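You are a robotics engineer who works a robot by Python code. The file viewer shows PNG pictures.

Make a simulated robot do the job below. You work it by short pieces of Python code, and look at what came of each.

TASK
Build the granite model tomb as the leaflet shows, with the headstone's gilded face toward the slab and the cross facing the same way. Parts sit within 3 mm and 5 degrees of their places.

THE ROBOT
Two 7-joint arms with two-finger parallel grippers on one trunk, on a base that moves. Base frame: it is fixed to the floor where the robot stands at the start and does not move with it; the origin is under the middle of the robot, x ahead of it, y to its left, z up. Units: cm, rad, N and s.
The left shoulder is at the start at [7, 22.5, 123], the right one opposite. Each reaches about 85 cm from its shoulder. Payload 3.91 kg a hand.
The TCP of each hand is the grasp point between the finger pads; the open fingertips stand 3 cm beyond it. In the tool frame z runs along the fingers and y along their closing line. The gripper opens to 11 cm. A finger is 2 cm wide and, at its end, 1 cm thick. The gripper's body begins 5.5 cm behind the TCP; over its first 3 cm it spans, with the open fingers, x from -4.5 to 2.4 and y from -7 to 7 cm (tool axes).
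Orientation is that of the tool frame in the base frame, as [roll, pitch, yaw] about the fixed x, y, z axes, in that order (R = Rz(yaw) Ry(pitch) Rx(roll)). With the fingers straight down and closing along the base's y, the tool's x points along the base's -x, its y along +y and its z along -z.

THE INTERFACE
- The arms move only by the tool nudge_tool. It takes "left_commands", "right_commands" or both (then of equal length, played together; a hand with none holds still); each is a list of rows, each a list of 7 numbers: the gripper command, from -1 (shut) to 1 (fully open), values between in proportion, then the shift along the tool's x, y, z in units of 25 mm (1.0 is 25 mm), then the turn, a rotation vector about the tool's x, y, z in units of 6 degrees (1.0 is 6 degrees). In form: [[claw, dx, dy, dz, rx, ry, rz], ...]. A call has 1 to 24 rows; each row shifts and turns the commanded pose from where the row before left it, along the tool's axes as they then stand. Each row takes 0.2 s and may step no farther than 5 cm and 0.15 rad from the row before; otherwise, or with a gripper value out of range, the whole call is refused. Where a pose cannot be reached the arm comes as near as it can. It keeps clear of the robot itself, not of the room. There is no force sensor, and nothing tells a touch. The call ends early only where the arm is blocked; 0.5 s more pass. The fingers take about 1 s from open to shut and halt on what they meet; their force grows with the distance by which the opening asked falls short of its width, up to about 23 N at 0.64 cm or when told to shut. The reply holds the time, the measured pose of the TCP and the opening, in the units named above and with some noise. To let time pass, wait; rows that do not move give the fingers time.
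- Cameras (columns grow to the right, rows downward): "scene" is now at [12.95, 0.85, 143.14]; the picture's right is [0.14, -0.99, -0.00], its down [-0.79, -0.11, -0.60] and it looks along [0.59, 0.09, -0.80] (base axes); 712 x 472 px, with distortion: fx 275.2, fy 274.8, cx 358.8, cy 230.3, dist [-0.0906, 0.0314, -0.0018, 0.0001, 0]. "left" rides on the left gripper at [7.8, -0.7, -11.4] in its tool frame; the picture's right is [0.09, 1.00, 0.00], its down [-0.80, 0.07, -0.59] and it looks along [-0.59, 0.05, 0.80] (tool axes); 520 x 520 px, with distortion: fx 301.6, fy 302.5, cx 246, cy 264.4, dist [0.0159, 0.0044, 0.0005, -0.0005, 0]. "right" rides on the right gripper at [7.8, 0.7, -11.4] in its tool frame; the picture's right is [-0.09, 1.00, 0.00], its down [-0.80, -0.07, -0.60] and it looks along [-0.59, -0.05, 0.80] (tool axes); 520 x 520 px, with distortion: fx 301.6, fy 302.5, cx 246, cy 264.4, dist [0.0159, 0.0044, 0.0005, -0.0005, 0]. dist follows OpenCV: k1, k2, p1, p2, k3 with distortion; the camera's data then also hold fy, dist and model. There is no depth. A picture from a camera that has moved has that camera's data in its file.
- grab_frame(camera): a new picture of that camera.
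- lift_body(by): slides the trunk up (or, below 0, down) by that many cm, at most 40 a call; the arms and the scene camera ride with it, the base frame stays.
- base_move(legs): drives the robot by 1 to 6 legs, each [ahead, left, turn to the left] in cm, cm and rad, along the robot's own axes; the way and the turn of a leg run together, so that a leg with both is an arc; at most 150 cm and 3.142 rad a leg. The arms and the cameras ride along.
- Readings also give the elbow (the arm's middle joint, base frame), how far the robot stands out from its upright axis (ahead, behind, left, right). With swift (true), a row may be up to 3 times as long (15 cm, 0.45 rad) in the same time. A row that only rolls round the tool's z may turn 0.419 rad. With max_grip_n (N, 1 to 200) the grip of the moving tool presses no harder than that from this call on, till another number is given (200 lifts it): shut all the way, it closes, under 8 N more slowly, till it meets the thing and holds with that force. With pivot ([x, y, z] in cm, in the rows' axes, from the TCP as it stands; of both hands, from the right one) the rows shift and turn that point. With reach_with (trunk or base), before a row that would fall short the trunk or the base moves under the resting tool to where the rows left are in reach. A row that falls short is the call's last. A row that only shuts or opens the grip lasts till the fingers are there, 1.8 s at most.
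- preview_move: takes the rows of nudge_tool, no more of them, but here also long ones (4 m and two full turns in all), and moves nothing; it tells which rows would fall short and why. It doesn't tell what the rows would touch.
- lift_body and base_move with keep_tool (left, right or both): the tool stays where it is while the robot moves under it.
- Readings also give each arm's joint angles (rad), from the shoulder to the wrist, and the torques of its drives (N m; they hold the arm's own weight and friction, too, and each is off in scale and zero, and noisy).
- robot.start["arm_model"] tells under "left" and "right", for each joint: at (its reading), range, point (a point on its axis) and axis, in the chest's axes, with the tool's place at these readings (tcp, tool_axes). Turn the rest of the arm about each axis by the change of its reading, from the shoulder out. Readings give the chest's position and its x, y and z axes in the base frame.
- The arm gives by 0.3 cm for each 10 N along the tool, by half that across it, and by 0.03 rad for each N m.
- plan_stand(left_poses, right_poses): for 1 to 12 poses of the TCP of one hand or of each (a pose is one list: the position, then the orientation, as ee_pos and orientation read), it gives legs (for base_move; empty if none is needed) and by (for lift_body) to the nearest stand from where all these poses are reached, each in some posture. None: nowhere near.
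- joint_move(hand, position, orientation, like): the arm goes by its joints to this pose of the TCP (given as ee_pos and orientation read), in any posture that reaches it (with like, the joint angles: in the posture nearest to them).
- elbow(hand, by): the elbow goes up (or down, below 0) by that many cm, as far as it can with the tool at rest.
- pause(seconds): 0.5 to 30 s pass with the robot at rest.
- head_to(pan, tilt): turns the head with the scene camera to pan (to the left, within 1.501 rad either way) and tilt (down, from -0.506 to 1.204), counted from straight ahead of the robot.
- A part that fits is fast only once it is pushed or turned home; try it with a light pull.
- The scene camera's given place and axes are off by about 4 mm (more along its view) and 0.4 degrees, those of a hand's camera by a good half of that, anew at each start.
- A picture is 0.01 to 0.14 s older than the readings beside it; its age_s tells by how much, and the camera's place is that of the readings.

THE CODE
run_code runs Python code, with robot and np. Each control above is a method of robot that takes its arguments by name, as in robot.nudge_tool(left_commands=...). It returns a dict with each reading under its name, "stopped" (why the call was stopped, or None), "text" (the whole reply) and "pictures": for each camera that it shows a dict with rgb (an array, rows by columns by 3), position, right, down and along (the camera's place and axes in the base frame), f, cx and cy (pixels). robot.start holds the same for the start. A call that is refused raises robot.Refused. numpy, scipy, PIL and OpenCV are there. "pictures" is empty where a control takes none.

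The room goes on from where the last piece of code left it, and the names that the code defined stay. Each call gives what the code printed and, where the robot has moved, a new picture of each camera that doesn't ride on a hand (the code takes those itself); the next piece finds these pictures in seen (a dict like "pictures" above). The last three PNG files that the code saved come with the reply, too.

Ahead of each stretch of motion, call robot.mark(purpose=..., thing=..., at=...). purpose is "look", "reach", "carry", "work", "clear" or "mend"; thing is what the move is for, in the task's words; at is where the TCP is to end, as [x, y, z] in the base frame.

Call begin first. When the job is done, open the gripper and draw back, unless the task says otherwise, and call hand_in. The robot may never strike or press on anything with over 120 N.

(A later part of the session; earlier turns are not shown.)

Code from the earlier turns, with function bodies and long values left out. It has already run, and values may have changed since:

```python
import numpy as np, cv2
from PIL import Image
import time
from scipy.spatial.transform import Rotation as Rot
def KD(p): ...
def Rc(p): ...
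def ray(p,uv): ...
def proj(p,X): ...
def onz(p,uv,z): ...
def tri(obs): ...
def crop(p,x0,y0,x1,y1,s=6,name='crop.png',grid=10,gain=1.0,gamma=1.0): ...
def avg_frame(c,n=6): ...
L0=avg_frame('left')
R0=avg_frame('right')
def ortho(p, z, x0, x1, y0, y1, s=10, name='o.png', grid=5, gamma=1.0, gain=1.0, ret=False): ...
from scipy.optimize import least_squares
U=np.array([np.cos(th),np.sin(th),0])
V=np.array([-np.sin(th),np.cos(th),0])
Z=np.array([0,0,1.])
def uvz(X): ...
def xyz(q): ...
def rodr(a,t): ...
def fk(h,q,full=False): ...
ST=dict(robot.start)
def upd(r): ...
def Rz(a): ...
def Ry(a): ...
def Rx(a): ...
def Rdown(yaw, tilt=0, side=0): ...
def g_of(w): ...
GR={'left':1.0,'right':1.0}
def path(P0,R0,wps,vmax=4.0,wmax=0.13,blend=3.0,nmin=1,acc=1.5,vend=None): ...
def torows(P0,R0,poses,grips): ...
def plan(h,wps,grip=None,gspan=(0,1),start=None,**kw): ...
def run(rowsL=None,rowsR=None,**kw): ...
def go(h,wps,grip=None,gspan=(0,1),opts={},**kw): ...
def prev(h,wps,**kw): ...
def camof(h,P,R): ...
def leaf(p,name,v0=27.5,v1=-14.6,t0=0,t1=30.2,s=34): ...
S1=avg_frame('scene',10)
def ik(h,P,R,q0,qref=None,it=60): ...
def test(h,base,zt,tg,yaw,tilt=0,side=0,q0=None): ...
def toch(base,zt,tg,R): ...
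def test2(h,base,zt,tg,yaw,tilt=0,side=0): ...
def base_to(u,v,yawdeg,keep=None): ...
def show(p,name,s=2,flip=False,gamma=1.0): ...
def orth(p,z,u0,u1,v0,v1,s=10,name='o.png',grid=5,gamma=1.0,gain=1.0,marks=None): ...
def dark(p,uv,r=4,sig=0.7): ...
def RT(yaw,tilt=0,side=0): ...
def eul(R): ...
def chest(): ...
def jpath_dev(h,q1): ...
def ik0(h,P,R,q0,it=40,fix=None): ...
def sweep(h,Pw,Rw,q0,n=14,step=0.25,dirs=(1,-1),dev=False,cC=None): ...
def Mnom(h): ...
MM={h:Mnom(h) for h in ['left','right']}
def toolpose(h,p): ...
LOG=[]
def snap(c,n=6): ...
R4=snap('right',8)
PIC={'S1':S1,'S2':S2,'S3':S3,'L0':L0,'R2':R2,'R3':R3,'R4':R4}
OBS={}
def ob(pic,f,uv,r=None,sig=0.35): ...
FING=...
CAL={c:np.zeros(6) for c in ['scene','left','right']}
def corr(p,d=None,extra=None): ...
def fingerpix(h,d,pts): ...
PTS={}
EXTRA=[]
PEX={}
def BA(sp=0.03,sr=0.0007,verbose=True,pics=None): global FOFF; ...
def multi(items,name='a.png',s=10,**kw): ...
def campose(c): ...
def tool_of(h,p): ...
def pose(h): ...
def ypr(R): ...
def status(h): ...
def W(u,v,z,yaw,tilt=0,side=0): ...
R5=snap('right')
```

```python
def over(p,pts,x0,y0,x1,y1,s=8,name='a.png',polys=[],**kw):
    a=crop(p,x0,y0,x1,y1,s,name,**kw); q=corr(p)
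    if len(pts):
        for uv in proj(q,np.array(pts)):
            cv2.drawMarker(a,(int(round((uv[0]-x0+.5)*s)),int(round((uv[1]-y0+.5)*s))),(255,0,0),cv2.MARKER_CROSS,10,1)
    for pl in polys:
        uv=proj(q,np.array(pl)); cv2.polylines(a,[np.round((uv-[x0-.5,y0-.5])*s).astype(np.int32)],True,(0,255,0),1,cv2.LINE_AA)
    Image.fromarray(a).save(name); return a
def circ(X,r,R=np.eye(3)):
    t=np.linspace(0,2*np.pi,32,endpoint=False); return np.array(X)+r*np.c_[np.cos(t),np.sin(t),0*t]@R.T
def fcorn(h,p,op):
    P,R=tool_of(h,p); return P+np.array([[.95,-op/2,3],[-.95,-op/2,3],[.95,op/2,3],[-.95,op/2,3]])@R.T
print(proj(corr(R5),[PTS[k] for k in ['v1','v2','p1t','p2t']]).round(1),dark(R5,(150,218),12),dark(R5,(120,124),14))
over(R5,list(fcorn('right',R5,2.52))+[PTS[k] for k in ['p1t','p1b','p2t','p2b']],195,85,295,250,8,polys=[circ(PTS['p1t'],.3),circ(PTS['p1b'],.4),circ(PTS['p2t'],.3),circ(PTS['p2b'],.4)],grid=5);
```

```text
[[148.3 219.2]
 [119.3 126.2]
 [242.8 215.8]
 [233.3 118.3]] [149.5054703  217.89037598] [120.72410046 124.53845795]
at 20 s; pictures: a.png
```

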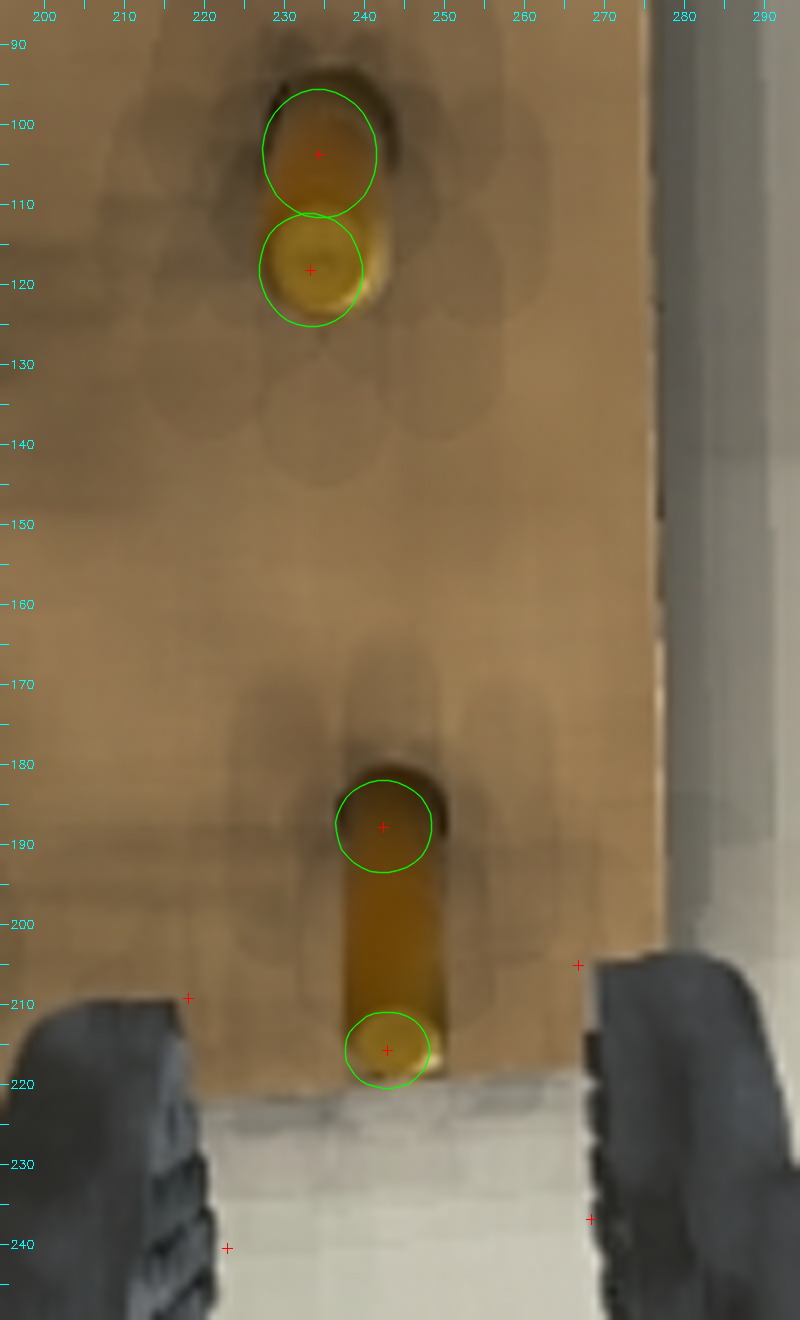

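```python
def bright(p,uv,r=6):
    q=dict(p); q['rgb']=255-p['rgb']; return dark(q,uv,r,sig=1.5)
ob('R5','v1',(150,218),12); ob('R5','v2',(120,124),14); ob('R5','p1t',(243.7,215.0)); ob('R5','p2t',(234.4,117.5)); ob('R5','p1b',(243.4,186.5),None,.5); ob('R5','p2b',(235.7,102),None,.5)
print(bright(R4,(397,85),9),bright(R5,(411,85.5),9))
ob('R4','led',bright(R4,(397,85),9)); ob('R5','led',bright(R5,(411,85.5),9))
import types
src='''
def BA(sp=0.03,sr=0.0007,verbose=True,pics=None):
    global FOFF,GAP
    fs=[f for f in OBS if len(OBS[f])>=2]; pk=sorted({k for f in fs for k in OBS[f]}); cams=['scene','left','right']
    X0=[PTS[f] if f in PTS else tri([(corr(PIC[k]),uv) for k,(uv,s) in OBS[f].items()])[0] for f in fs]
    x0=np.r_[np.concatenate([CAL[c] for c in cams]),0.95,np.zeros(6),0.05,np.zeros(len(FING)),np.zeros(6*len(pk)),np.ravel(X0)]
    o1=26+len(FING);o2=o1+6*len(pk)
    by={k:[(i,*OBS[f][k]) for i,f in enumerate(fs) if k in OBS[f]] for k in pk}
    by={k:(np.array([a[0] for a in v]),np.array([a[1] for a in v]),np.array([a[2] for a in v])) for k,v in by.items()}
    RC={k:Rc(PIC[k]) for k in pk}; KDs={k:KD(PIC[k]) for k in pk}
    def res(x,det=False):
        cal={c:x[6*i:6*i+6] for i,c in enumerate(cams)}; X=x[o2:].reshape(-1,3); out=[];D={}
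        for j,k in enumerate(pk):
            p=PIC[k]; ex=x[o1+6*j:o1+6*j+6]; idx,uv,s=by[k]; d=cal[p['cam']]+ex
            cc=((X[idx]-p['position'])@RC[k]-d[:3])@cv2.Rodrigues(d[3:])[0]
            K,(k1,k2,p1,p2,k3)=KDs[k]; a=cc[:,0]/cc[:,2]; b=cc[:,1]/cc[:,2]; r2=a*a+b*b; ss=1+k1*r2+k2*r2*r2
            e=np.c_[K[0,0]*(a*ss+2*p1*a*b+p2*(r2+2*a*a))+K[0,2],K[1,1]*(b*ss+p1*(r2+2*b*b)+2*p2*a*b)+K[1,2]]-uv
            D[k]=(e,ex); out.append((e/s[:,None]).ravel())
            out.append(ex/np.r_[[sp]*3,[sr]*3])
        for n,(h,op,uv) in enumerate(FING):
            w=x[18]; off=x[19:22] if h=='left' else x[22:25]; o=op+x[25]+x[26+n]
            pts=np.array([[w,-o/2,3],[-w,-o/2,3],[w,o/2,3],[-w,o/2,3]])+off
            e=fingerpix(h,cal[h],pts)-np.array(uv,float); e=np.nan_to_num(e); D['F'+h+str(op)]=(e,off); out.append(e.ravel()/0.35)
            out.append([x[26+n]/(0.015 if op>10.9 else 0.05)])
        out.append(x[19:25]/0.04); out.append([(x[25]-0.05)/0.1])
        out.append(cal['scene']/np.r_[.3,.3,.5,.006,.006,.006])
        for h in cams[1:]: out.append(cal[h]/np.r_[.15,.15,.25,.004,.004,.004])
        if EXTRA:
            XU=uvz(X); Q={f:XU[i] for i,f in enumerate(fs)}
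            for fn in EXTRA: out.append(np.atleast_1d(fn(Q)))
        return D if det else np.concatenate(out)
    s=least_squares(res,x0,loss='soft_l1',f_scale=2.0,x_scale='jac',max_nfev=25)
    x=s.x; cov=np.linalg.pinv(s.jac.T@s.jac); sd=np.sqrt(np.diag(cov))
    for i,c in enumerate(cams):
        CAL[c]=x[6*i:6*i+6].copy(); print(c,x[6*i:6*i+3].round(3),np.degrees(x[6*i+3:6*i+6]).round(3),'sd',sd[6*i:6*i+3].round(3),np.degrees(sd[6*i+3:6*i+6]).round(3))
    FOFF={'left':x[19:22].copy(),'right':x[22:25].copy()}; GAP=x[25]
    print('w',x[18].round(3),'off',x[19:25].round(3),'gap',x[25].round(3),'cost',round(s.cost,1),'n',len(s.fun)-len(x))
    for i,f in enumerate(fs):
        PTS[f]=x[o2+3*i:o2+3*i+3].copy()
        if verbose is True or (verbose and f in verbose): print(' ',f,uvz(PTS[f]).round(2),sd[o2+3*i:o2+3*i+3].round(2))
    for k,(e,ex) in res(x,True).items():
        PEX[k]=ex
        if pics is None or k in pics or k[0]=='F': print(k,'rms %.2f max %.2f'%(np.sqrt((e**2).mean()),np.abs(e).max()),ex[:3].round(2),np.degrees(ex[3:]).round(2))
'''
exec(src)
nan=np.nan
FING.append(('right',2.56,[(216.6,209.4),(nan,nan),(268.3,204.8),(nan,nan)]))
EXTRA=[lambda Q:[(Q[a][2]-Q['NR'][2])/0.03 for a in('NL','FL','FR')],lambda Q:[(Q[a][2]-Q['p1t'][2])/0.02 for a in('p2t','p3t','p4t')],lambda Q:[(Q[a][2]-Q['p1b'][2])/0.02 for a in('p2b','p3b','p4b','d1b','d2b')],lambda Q:(Q['v1'][2]-Q['v2'][2])/0.02]
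BA(sp=0.05,sr=0.001,verbose=['p1t','p1b','p2t','p2b','p3t','p4t','NR','NL','FR','FL','v1','v2','led'])
```

```text
[399.26882074  84.91953465] [411.17572088  84.8102872 ]
scene [ 0.241 -0.083  0.221] [-0.139  0.226  0.477] sd [0.191 0.189 0.147] [0.145 0.132 0.094]
left [-0.105 -0.025 -0.151] [ 0.357  0.009 -0.03 ] sd [0.064 0.07  0.088] [0.191 0.146 0.084]
right [ 0.008 -0.107 -0.074] [-0.161  0.279  0.242] sd [0.051 0.056 0.082] [0.119 0.092 0.067]
w 0.962 off [ 0.016  0.014  0.017 -0.007 -0.014 -0.019] gap 0.128 cost 34.3 n 156
  NL [ 52.77 -21.34  81.45] [0.08 0.08 0.11]
  NR [ 52.7  -34.49  81.45] [0.06 0.08 0.11]
  FL [ 78.12 -21.57  81.45] [0.13 0.13 0.11]
  FR [ 77.93 -34.63  81.45] [0.08 0.09 0.11]
  v1 [ 56.47 -48.39  84.81] [0.05 0.07 0.13]
  v2 [ 56.44 -53.42  84.81] [0.05 0.06 0.13]
  p1t [ 50.96 -48.31  85.27] [0.05 0.07 0.13]
  p2t [ 50.92 -53.35  85.27] [0.05 0.06 0.13]
  p1b [ 50.95 -48.42  81.49] [0.05 0.07 0.15]
  p2b [ 50.92 -53.4   81.49] [0.05 0.06 0.15]
  p3t [ 50.87 -58.42  85.26] [0.07 0.07 0.13]
  p4t [ 50.85 -63.41  85.27] [0.14 0.1  0.13]
  led [ 15.36 -44.9   26.64] [1.69 0.18 3.56]
L0 rms 0.09 max 0.15 [ 0.01 -0.04  0.  ] [ 0.03  0.01 -0.02]
R0 rms 0.37 max 1.17 [ 0.01  0.03 -0.  ] [-0.04  0.01  0.02]
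R2 rms 0.21 max 0.41 [ 0.   -0.02 -0.  ] [0.02 0.01 0.01]
R3 rms 0.19 max 0.38 [-0.01 -0.   -0.01] [-0.   -0.01  0.01]
R4 rms 0.13 max 0.29 [ 0.01 -0.03 -0.01] [0.01 0.   0.02]
R5 rms 0.10 max 0.21 [-0.03  0.04 -0.  ] [-0.01 -0.01 -0.02]
S1 rms 0.45 max 2.68 [0.   0.01 0.  ] [-0.02 -0.01  0.01]
S2 rms 0.14 max 0.34 [-0.   -0.02 -0.  ] [ 0.02  0.   -0.  ]
S3 rms 0.07 max 0.15 [0.01 0.   0.  ] [-0.    0.01  0.01]
Fright11.0 rms 0.21 max 0.52 [-0.01 -0.01 -0.02] []
Fleft10.99 rms 0.19 max 0.48 [0.02 0.01 0.02] []
Fright2.56 rms 0.09 max 0.17 [-0.01 -0.01 -0.02] []
at 20 s; pictures: none, as the robot has not moved
```

```python
X=uvz(onz(corr(R5),(243.7,215.0),85.27)[0]); Xb=uvz(onz(corr(R5),(243.4,186.5),81.49)[0]); print(X,Xb)
def hold(g,n=1): return [[g,0,0,0,0,0,0]]*n
rows=plan('right',[W(X[0],X[1]-0.03,86.2,90)],grip=g_of(1.6),nmin=3)
r=run(rowsR=rows)
R6=snap('right',4)
r=run(rowsR=hold(-1))
R7=snap('right'); 
multi([(R6,243,230,40,60),(R7,243,230,40,60)],'a.png',s=8,grid=5,gamma=0.8)
```

```text
[ 50.9253337  -48.35364036  85.27      ] [ 50.91259157 -48.47811786  81.49      ]
right uvz [ 50.9  -48.46  86.19] yaw/lean [9.001e+01 1.500e-01 2.000e-02] | read [ 50.93 -48.61  86.34] open 1.63 q [0.54, 1.26, -1.36, 2.03, -0.92, -0.57, 0.71] t 20.9
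right uvz [ 50.9  -48.44  86.16] yaw/lean [9.001e+01 1.000e-01 2.000e-02] | read [ 50.93 -48.6   86.32] open 0.65 q [0.54, 1.26, -1.36, 2.03, -0.92, -0.57, 0.71] t 21.6
at 22 s; pictures: scene, a.png
```

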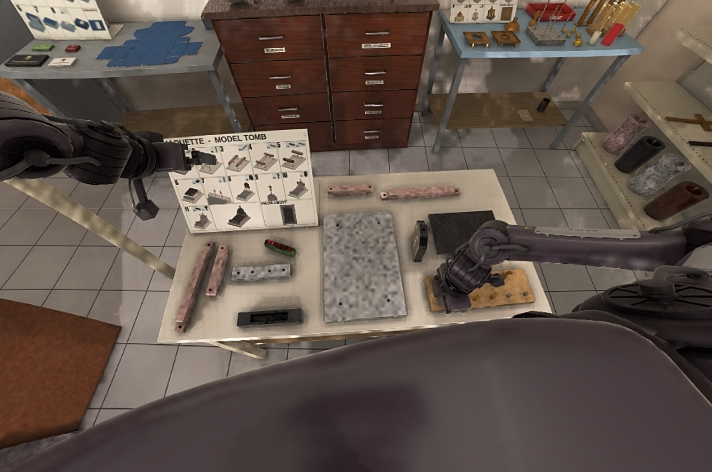

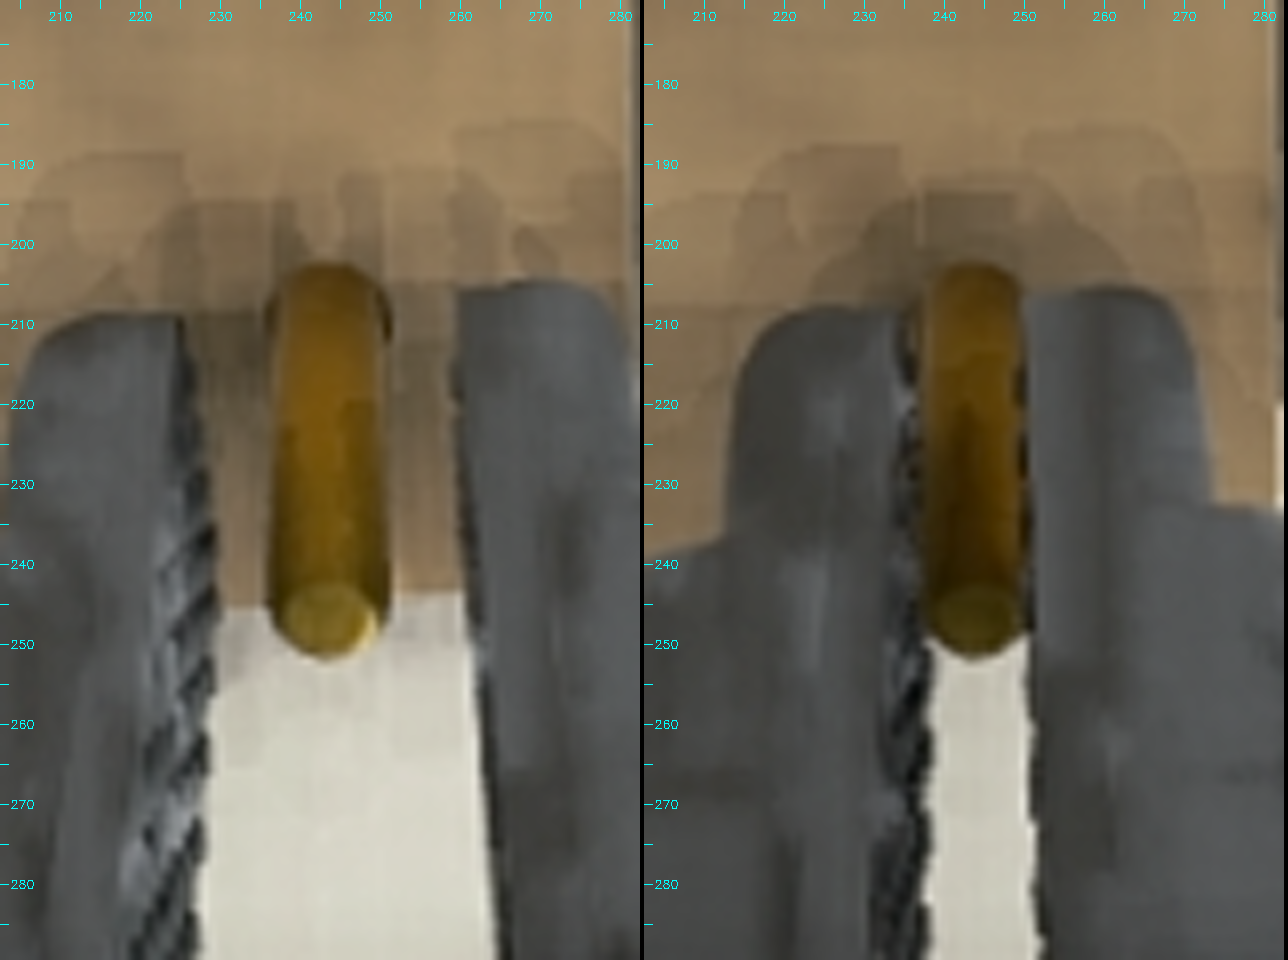

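```python
PG=pose('right')
g=uvz(PG[0])
r=prev('right',[W(g[0],g[1],92.5,90),W(78.1,-21.6,92.5,90),W(78.1,-21.6,86,90)])
```

```text
15 every row is in reach
at 22 s; pictures: scene
```

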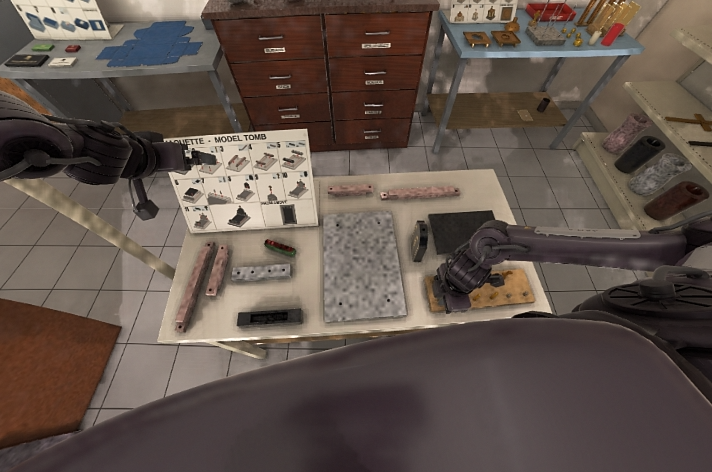

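```python
robot.mark(purpose='carry',thing='the first brass pin',at=xyz([78.1,-21.6,86.2]).tolist())
r=go('right',[W(g[0],g[1],93,90),W(76,-23.6,93,90),W(78.1,-21.6,90.5,90)],acc=1.0)
R8=snap('right'); PIC['R8']=R8; show(R8,'b.png')
over(R8,[PTS['FL']],205,160,285,270,9,polys=[circ(PTS['FL'],.45)],grid=5);
```

```text
right uvz [ 78.15 -21.3   90.6 ] yaw/lean [ 9.004e+01  9.000e-02 -7.000e-02] | read [ 78.15 -21.33  90.71] open 0.65 q [1.26, 0.05, -1.7, 0.65, -1.23, -0.08, 0.79] t 25.1
at 25 s; pictures: scene, b.png, a.png
```

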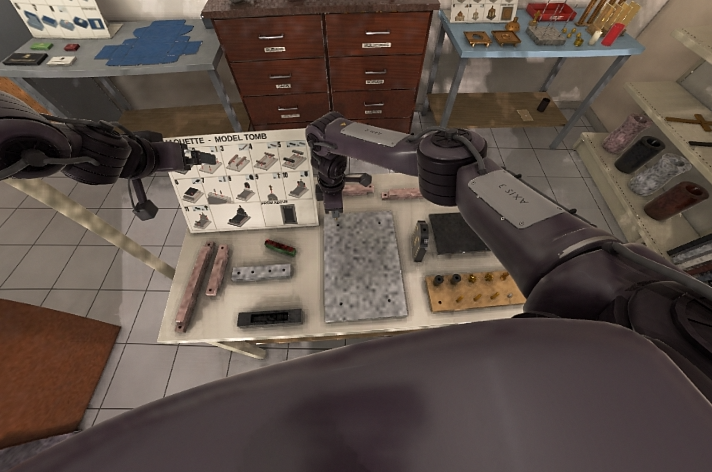

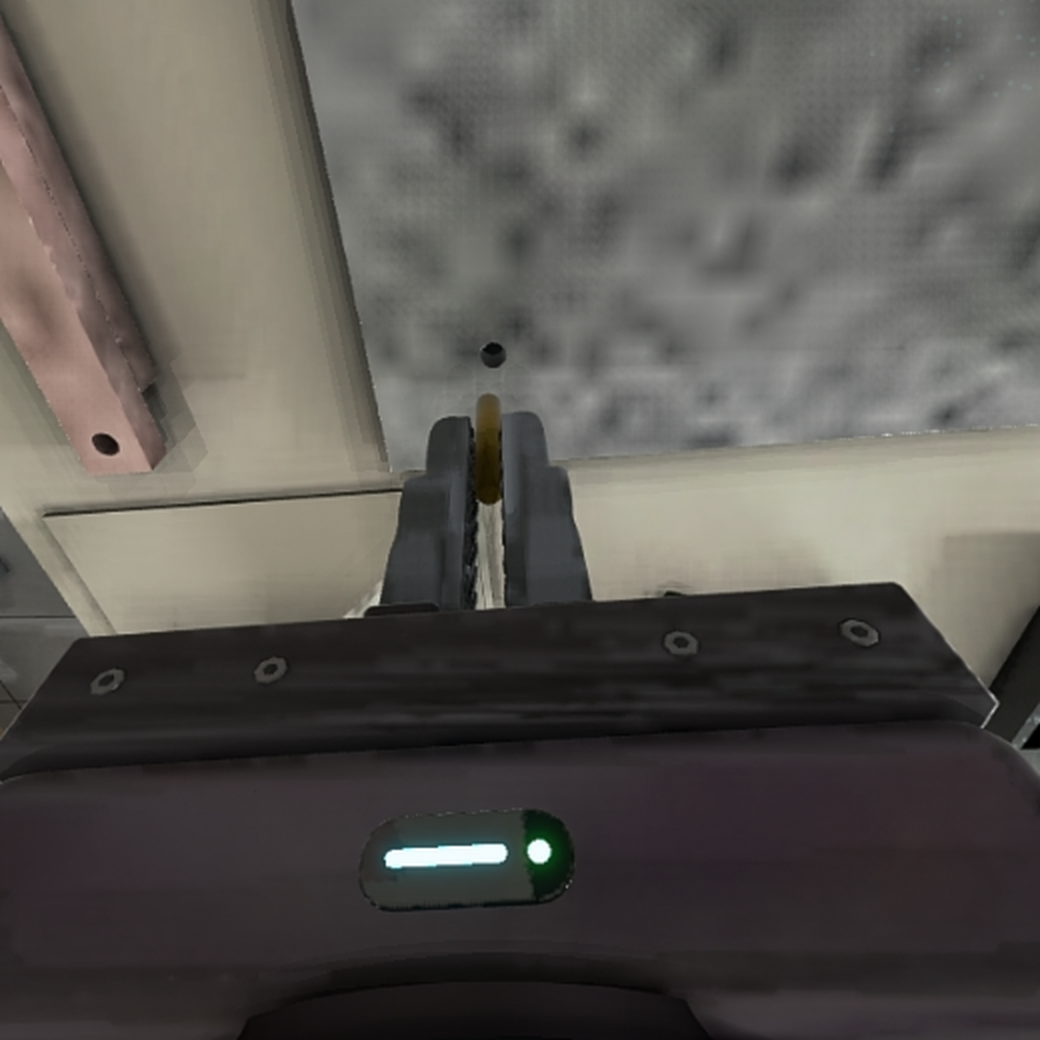

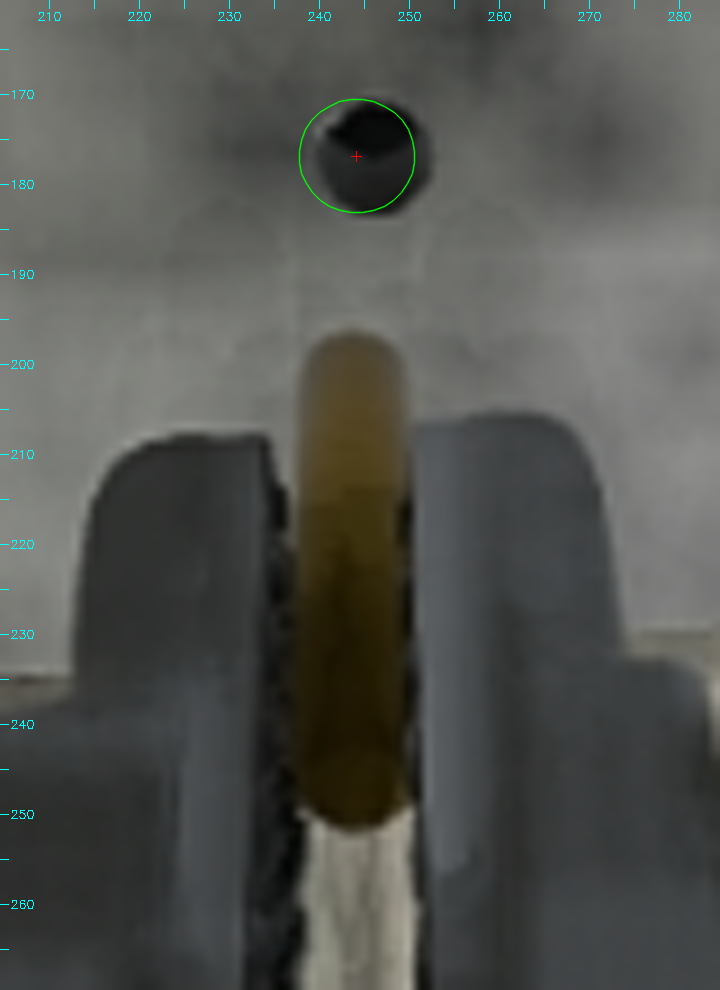

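```python
def intool(h,p,X):
    P,R=tool_of(h,p); return R.T@(np.array(X)-P)
def toolray(h,uv):
    p=dict(L0); p['cam']=h; p['position']=MM[h][1]-FOFF[h]; p['right'],p['down'],p['along']=MM[h][0].T
    q=corr(p); return q['position'],ray(q,uv)[0]
def tool_at(h,uv,axis,val):
    o,d=toolray(h,uv); return o+d*(val-o[axis])/d[axis]
A=intool('right',R7,onz(corr(R7),(243.7,208.6),81.49)[0]); print('axis at base',A, 'near edge',intool('right',R7,onz(corr(R7),(243.7,202.3),81.49)[0]))
print('top',intool('right',R7,onz(corr(R7),(243.7,247),85.27)[0]))
print('tip edge',tool_at('right',(243.7,196.3),0,A[0]+0.4),tool_at('right',(243.7,196.3),0,A[0]+0.3))
ob('R8','FL',(245.9,177.0)); print(ob('R8','kSf_l',(52,222),10))
H=onz(corr(R8),(245.9,177.0),81.45)[0]; print(uvz(H))
print(uvz(onz(corr(R8),OBS['kSf_l']['R8'][0],82.6)[0]),uvz(PTS['kSf_l']))
```

```text
axis at base [ 0.050567   -0.00812781  4.67308191] near edge [0.44450457 0.02842097 4.67289636]
top [-0.12226735 -0.02564542  0.89316017]
tip edge [0.450567   0.02934669 5.4819188 ] [0.350567   0.02016758 5.70716257]
[ 52.63831025 221.58972608]
[ 78.00038121 -21.54849391  81.45      ]
[ 92.04220748 -19.90947333  82.6       ] [ 92.0545537  -19.91071507  82.74478717]
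at 25 s; pictures: none, as the robot has not moved
```

```python
A=np.array([-0.03,-0.01,5.6])
def tgt(Xtip,R,A): return (np.array(Xtip)-R@A,R)
r=go('right',[tgt(H+0.45*Z,RT(90),A)],nmin=3)
R9=snap('right',4)
def pinring(h,p,A,r,z):
    P,R=tool_of(h,p); X=P+R@A; X=X+R[:,2]*(z-X[2])/R[2,2]; return circ(X,r)
over(R9,[H],215,175,275,240,12,polys=[circ(H,.46),pinring('right',R9,A,0.4,81.45)],grid=5);
```

```text
right uvz [ 77.78 -21.74  87.62] yaw/lean [ 9.005e+01  4.000e-02 -1.000e-01] | read [ 77.82 -21.85  87.68] open 0.65 q [1.21, 0.01, -1.72, 0.56, -1.18, -0.07, 0.74] t 26.8
at 27 s; pictures: scene, a.png
```

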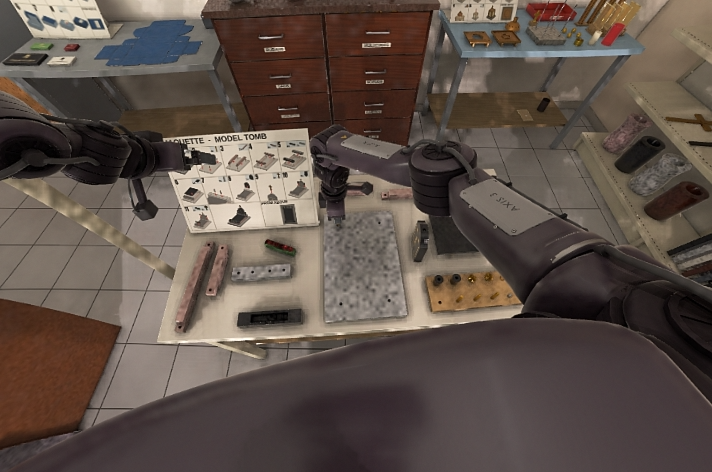

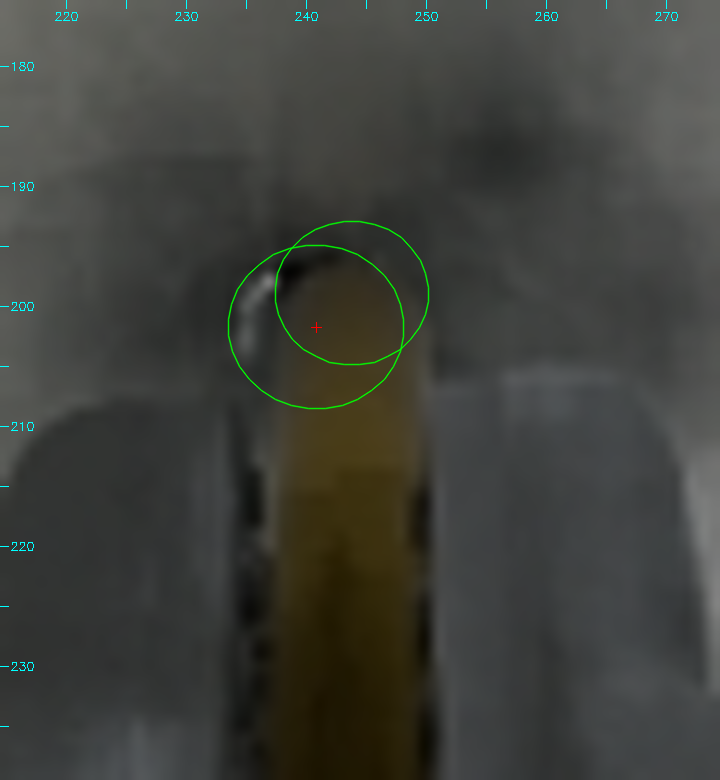

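```python
r=go('right',[tgt(H+0.3*Z,RT(90),A)],nmin=1)
R9=snap('right',4)
over(R9,[H],215,175,275,240,12,polys=[circ(H,.46),pinring('right',R9,A,0.4,81.45)],grid=5,gain=1.8);
```

```text
right uvz [ 78.01 -21.42  87.39] yaw/lean [ 9.011e+01  3.000e-02 -7.000e-02] | read [ 78.11 -21.56  87.36] open 0.65 q [1.2, -0.02, -1.73, 0.51, -1.17, -0.05, 0.72] t 27.4
at 27 s; pictures: scene, a.png
```

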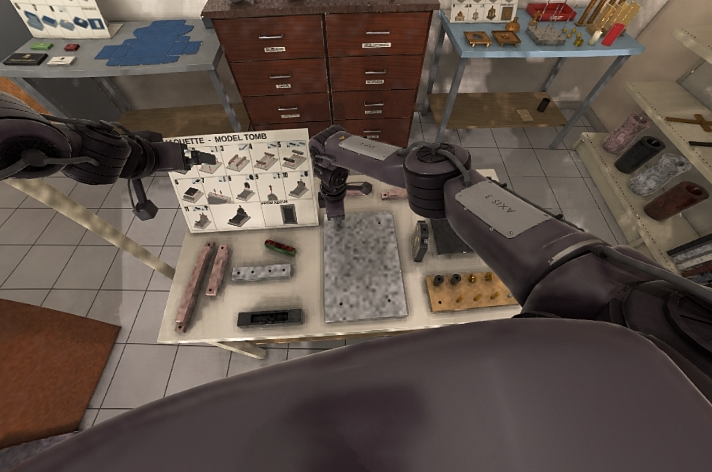

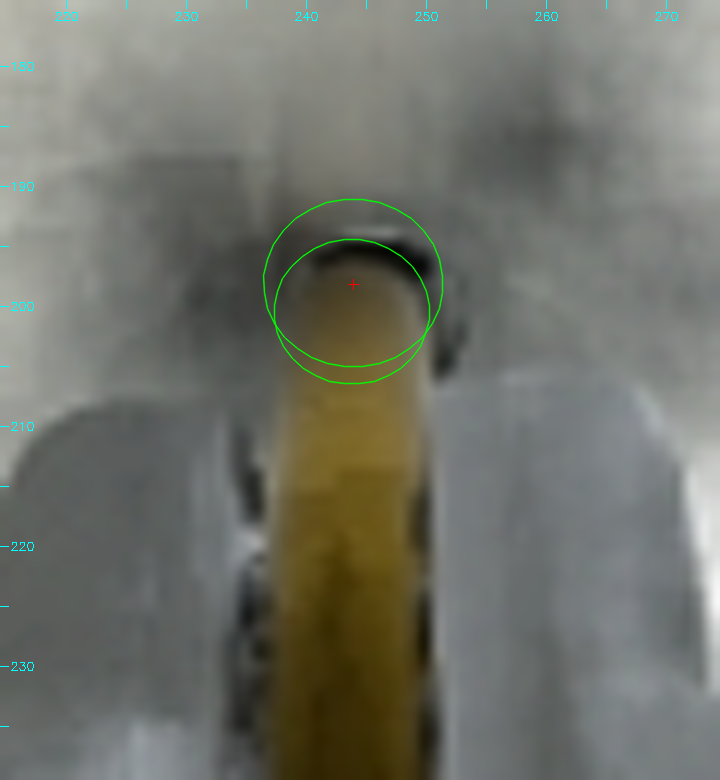

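```python
def rel(h,steps,grip=None,Rt=None,**kw):
    """steps: table-frame increments (du,dv,dz) per row"""
    P0,R0=pose(h); ps=[];P=P0.copy()
    for d in steps: P=P+xyz(d); ps.append((P.copy(),R0))
    g=GR[h] if grip is None else grip
    rows=torows(P0,R0,ps,g if np.ndim(g) else [g]*len(ps))
    return run(**{'rowsL' if h=='left' else 'rowsR':rows},**kw)
print(ST['right_joint torques'])
r=rel('right',[(-0.08,0.03,-0.05),(0,0,-0.25),(0,0,-0.3),(0,0,-0.3),(0,0,-0.25)])
print(ST['right_joint torques'])
R10=snap('right',4)
multi([(R9,243,215,35,45),(R10,243,215,35,45),],'a.png',s=10,grid=5,gain=1.8)
```

```text
[21.17, -1.07, 3.84, 1.43, 0.05, -0.01, 0.05]
right uvz [ 78.07 -21.52  86.23] yaw/lean [ 8.997e+01 -1.800e-01  7.000e-02] | read [ 78.05 -21.53  86.26] open 0.65 q [1.18, -0.07, -1.75, 0.4, -1.15, -0.02, 0.68] t 28.6
[20.3, -1.52, 2.53, 0.5, 0.69, -0.06, -0.03]
at 29 s; pictures: scene, a.png
```

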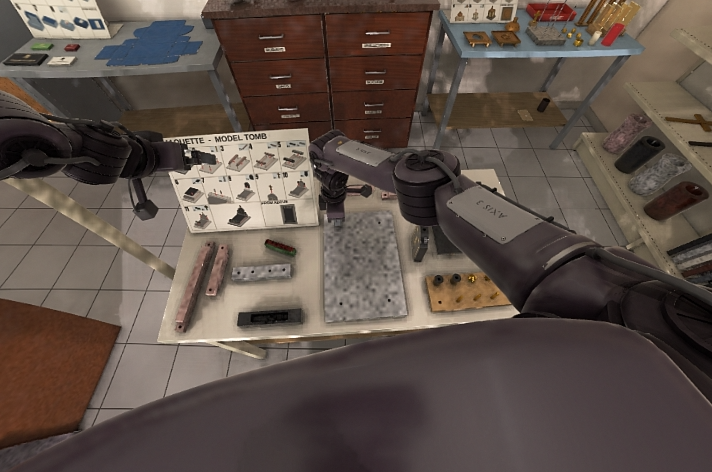

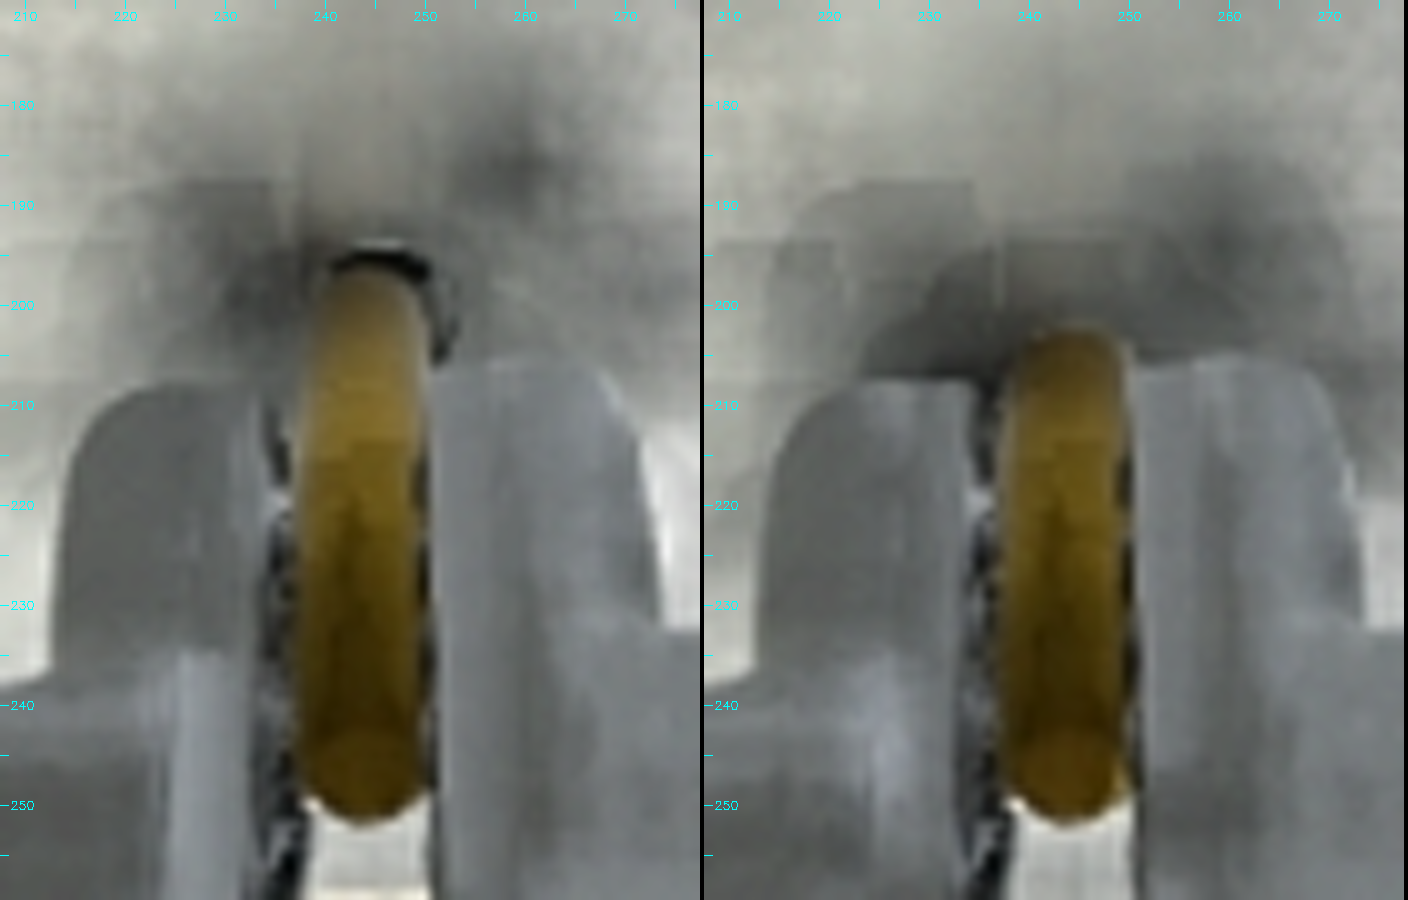

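```python
r=rel('right',[(0,0,-0.2),(0,0,-0.2)])
print(ST['right_joint torques'])
R11=snap('right',4)
multi([(R10,243,215,35,45),(R11,243,215,35,45),],'a.png',s=10,grid=5,gain=1.8)
```

```text
right uvz [ 78.09 -21.52  86.21] yaw/lean [ 8.991e+01 -1.600e-01  4.000e-02] | read [ 78.06 -21.53  86.26] open 0.65 q [1.18, -0.1, -1.76, 0.34, -1.15, 0.0, 0.66] t 29.3
[16.19, -1.33, 1.83, 0.96, 1.27, -0.04, -0.02]
at 29 s; pictures: scene, a.png
```

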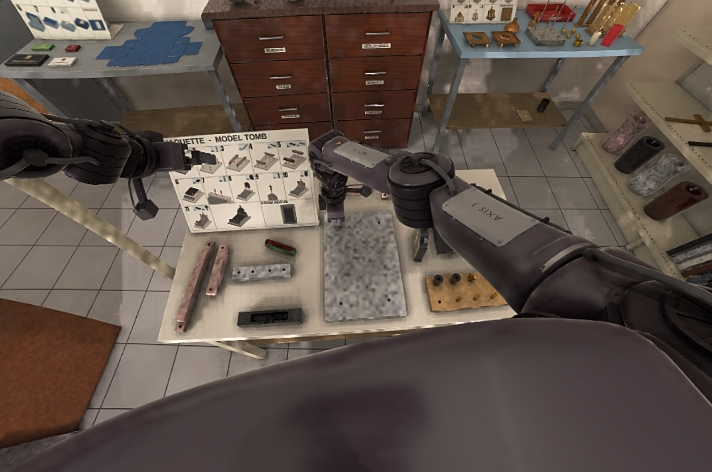

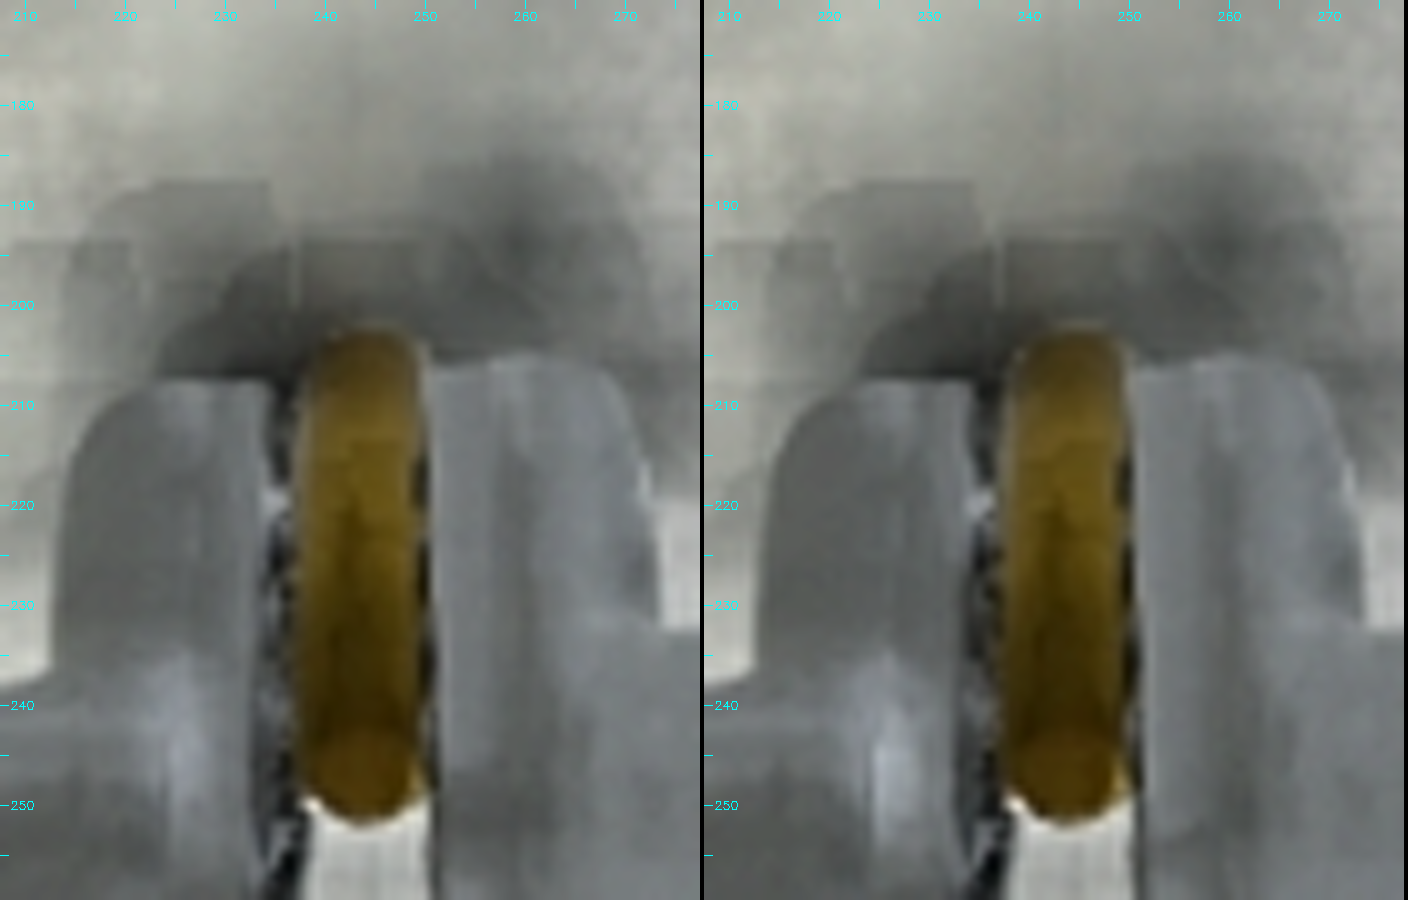

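```python
robot.mark(purpose='clear',thing='the first brass pin',at=xyz([78,-21.5,91]).tolist())
r=run(rowsR=hold(g_of(2.2)))
R12=snap('right',4)
g=uvz(pose('right')[0])
robot.mark(purpose='reach',thing='the second brass pin',at=xyz([50.92,-53.38,86.2]).tolist())
r=go('right',[W(g[0],g[1],92.5,90),W(56,-40,92.5,90),W(50.92,-53.38,91,90),W(50.92,-53.38,89.3,90)],acc=1.3)
R13=snap('right',4); PIC['R13']=R13
a=crop(R12,205,170,285,260,8,'a.png',grid=5,gain=1.6)
b=over(R13,[PTS[k] for k in ['p2t','p2b']],205,160,285,250,8,polys=[circ(PTS['p2t'],.3),circ(PTS['p2b'],.46)],grid=5)
Image.fromarray(np.hstack([a,b])).save('a.png')
```

```text
right uvz [ 78.12 -21.68  85.62] yaw/lean [89.95 -0.19  0.22] | read [ 77.95 -21.73  85.77] open 2.25 q [1.17, -0.07, -1.75, 0.38, -1.14, -0.01, 0.67] t 31.0
right uvz [ 50.81 -53.05  89.23] yaw/lean [89.99 -0.12 -0.18] | read [ 50.93 -53.36  89.43] open 2.25 q [0.93, 1.45, -1.75, 2.1, -0.86, -0.45, 0.68] t 35.4
at 35 s; pictures: scene, a.png
```

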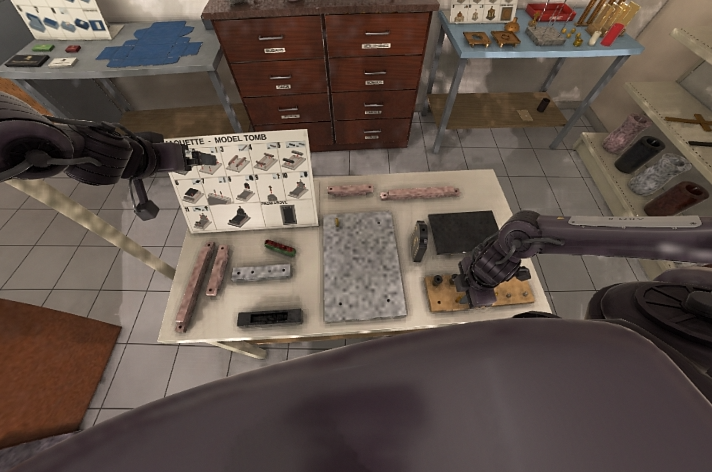

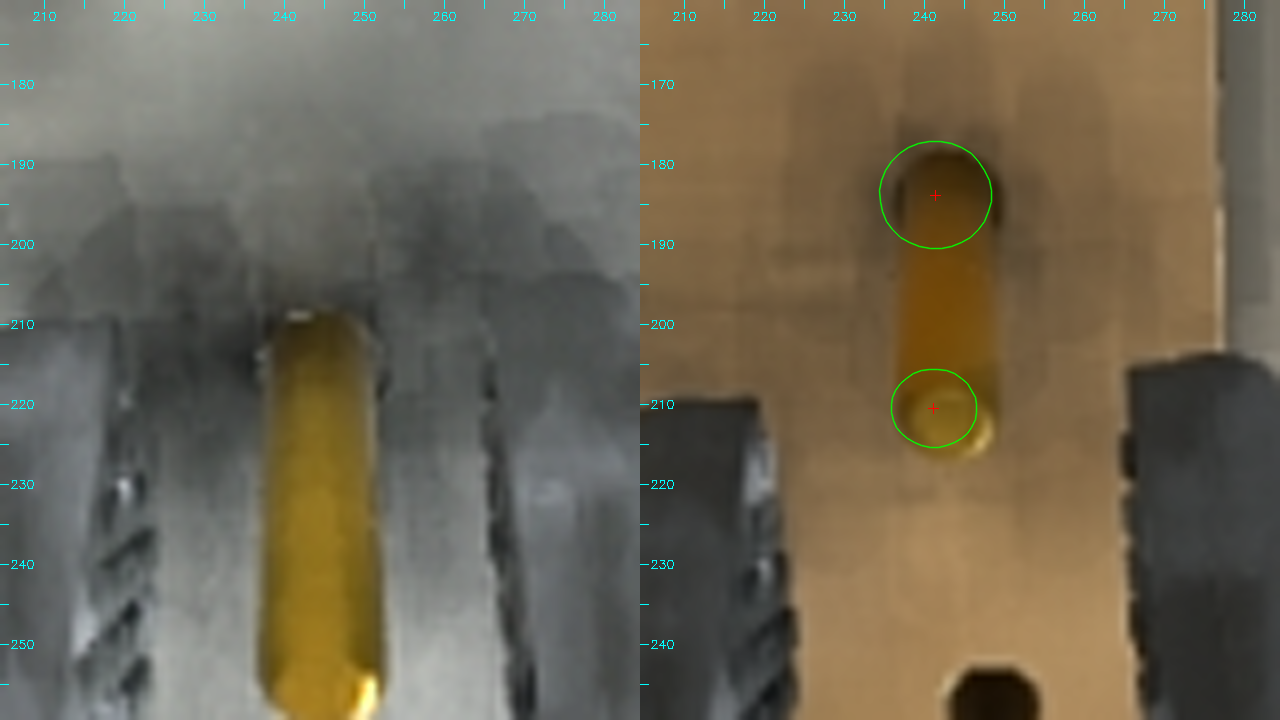

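```python
print(np.mean([l[1] for l in LOG],0).round(3),np.degrees(np.mean([l[2] for l in LOG],0)).round(3),np.std([l[1] for l in LOG],0).round(3),np.degrees(np.std([l[2] for l in LOG],0)).round(3))
def meas(h):
    P,R=tool_of(h,campose(h)); Pr=np.array(ST[h+'_ee_pos']); Rr=Rot.from_euler('xyz',ST[h+'_orientation']).as_matrix()
    return (P+Pr+R@FOFF[h])/2, R@Rot.from_rotvec(Rot.from_matrix(R.T@Rr).as_rotvec()/2).as_matrix()
CMD={h:meas(h) for h in ['left','right']}
def pose(h): return CMD[h]
def fuse(h,k):
    P,R=meas(h); Pc,Rc_=CMD[h]
    CMD[h]=(Pc+k*(P-Pc),Rc_@Rot.from_rotvec(k*Rot.from_matrix(Rc_.T@R).as_rotvec()).as_matrix())
def status(h):
    P,R=meas(h); Pc,Rc_=CMD[h]
    print(h,'cmd',uvz(Pc).round(2),ypr(Rc_),'meas-cmd',uvz(P-Pc).round(2),(ypr(R)-ypr(Rc_)).round(2),'open',ST[h+'_opening'],'q',np.round(ST[h+'_joint angles'],2).tolist(),'tq',np.round(ST[h+'_joint torques'],1).tolist(),'t',ST['clock'])
def run(rowsL=None,rowsR=None,k=0.0,**kw):
    n=max(len(rowsL or []),len(rowsR or [])); d={}
    for h,rows in(('left',rowsL),('right',rowsR)):
        if rows: d[h]=rows+[[rows[-1][0],0,0,0,0,0,0]]*(n-len(rows))
    nc=int(np.ceil(n/24)); per=int(np.ceil(n/nc))
    for i in range(0,n,per):
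        r=upd(robot.nudge_tool(**{h+'_commands':d[h][i:i+per] for h in d},**kw))
        for h in d:
            GR[h]=d[h][i:i+per][-1][0]; P,R=CMD[h]
            for row in d[h][i:i+per]:
                P=P+R@np.array(row[1:4])*2.5; R=R@Rot.from_rotvec(np.array(row[4:7])*np.radians(6)).as_matrix()
            CMD[h]=(P,R)
        if r['stopped']:
            print('STOPPED',r['stopped']); print(r['text'])
            for h in d: status(h); fuse(h,1.0)
            raise RuntimeError('stopped')
    for h in d:
        status(h)
        if k: fuse(h,k)
    return r
def go(h,wps,grip=None,gspan=(0,1),opts={},k=0.4,**kw):
    rows=plan(h,wps,grip,gspan,**kw)
    return run(**{'rowsL' if h=='left' else 'rowsR':rows},k=k,**opts)
def offs(h,uv,z,A=(0,0)):
    """table-frame shift that brings tool point A (x,y) over the thing seen at uv on height z"""
    P,R=CMD[h]; o,d=toolray(h,uv); o=P+R@o; d=R@d; X=o+d*(z-o[2])/d[2]
    return uvz(X-P-R@np.array([A[0],A[1],P[2]-z]))[:2]
def shift(h,du,dv,z=None,dz=0,R=None):
    P,R0=CMD[h]; Q=P+xyz([du,dv,dz])
    if z is not None: Q[2]=z
    return (Q,R0 if R is None else R)
d1=offs('right',(242.9,212),85.27); d2=offs('right',(242.9,185),81.49); print(d1,d2)
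d=(d1+d2)/2
r=go('right',[shift('right',*d,z=86.2,R=RT(90))],grip=g_of(1.6),nmin=3)
r=run(rowsR=hold(-1))
R14=snap('right',4)
multi([(R7,243,225,35,45),(R14,243,225,35,45),],'a.png',s=10,grid=5,gain=1.3)
```

```text
[ 0.101 -0.009 -0.092] [-0.113 -0.071 -0.087] [0.091 0.077 0.067] [0.075 0.072 0.075]
[ 0.04520242 -0.14119276] [ 0.04613871 -0.19768192]
right cmd [ 50.92 -53.37  86.2 ] [90.  0.  0.] meas-cmd [-0.05 -0.01  0.07] [0.06 0.25 0.25] open 1.54 q [0.87, 1.4, -1.78, 2.02, -0.75, -0.45, 0.62] tq [6.4, 6.2, 4.6, 4.0, 0.0, 0.0, 0.0] t 36.6
right cmd [ 50.9  -53.37  86.23] [90.02  0.1   0.1 ] meas-cmd [-0.03 -0.02  0.08] [0.04 0.   0.22] open 0.66 q [0.87, 1.4, -1.78, 2.02, -0.75, -0.45, 0.62] tq [6.8, 5.8, 4.6, 3.8, -0.0, 0.1, 0.0] t 37.4
at 37 s; pictures: scene, a.png
```

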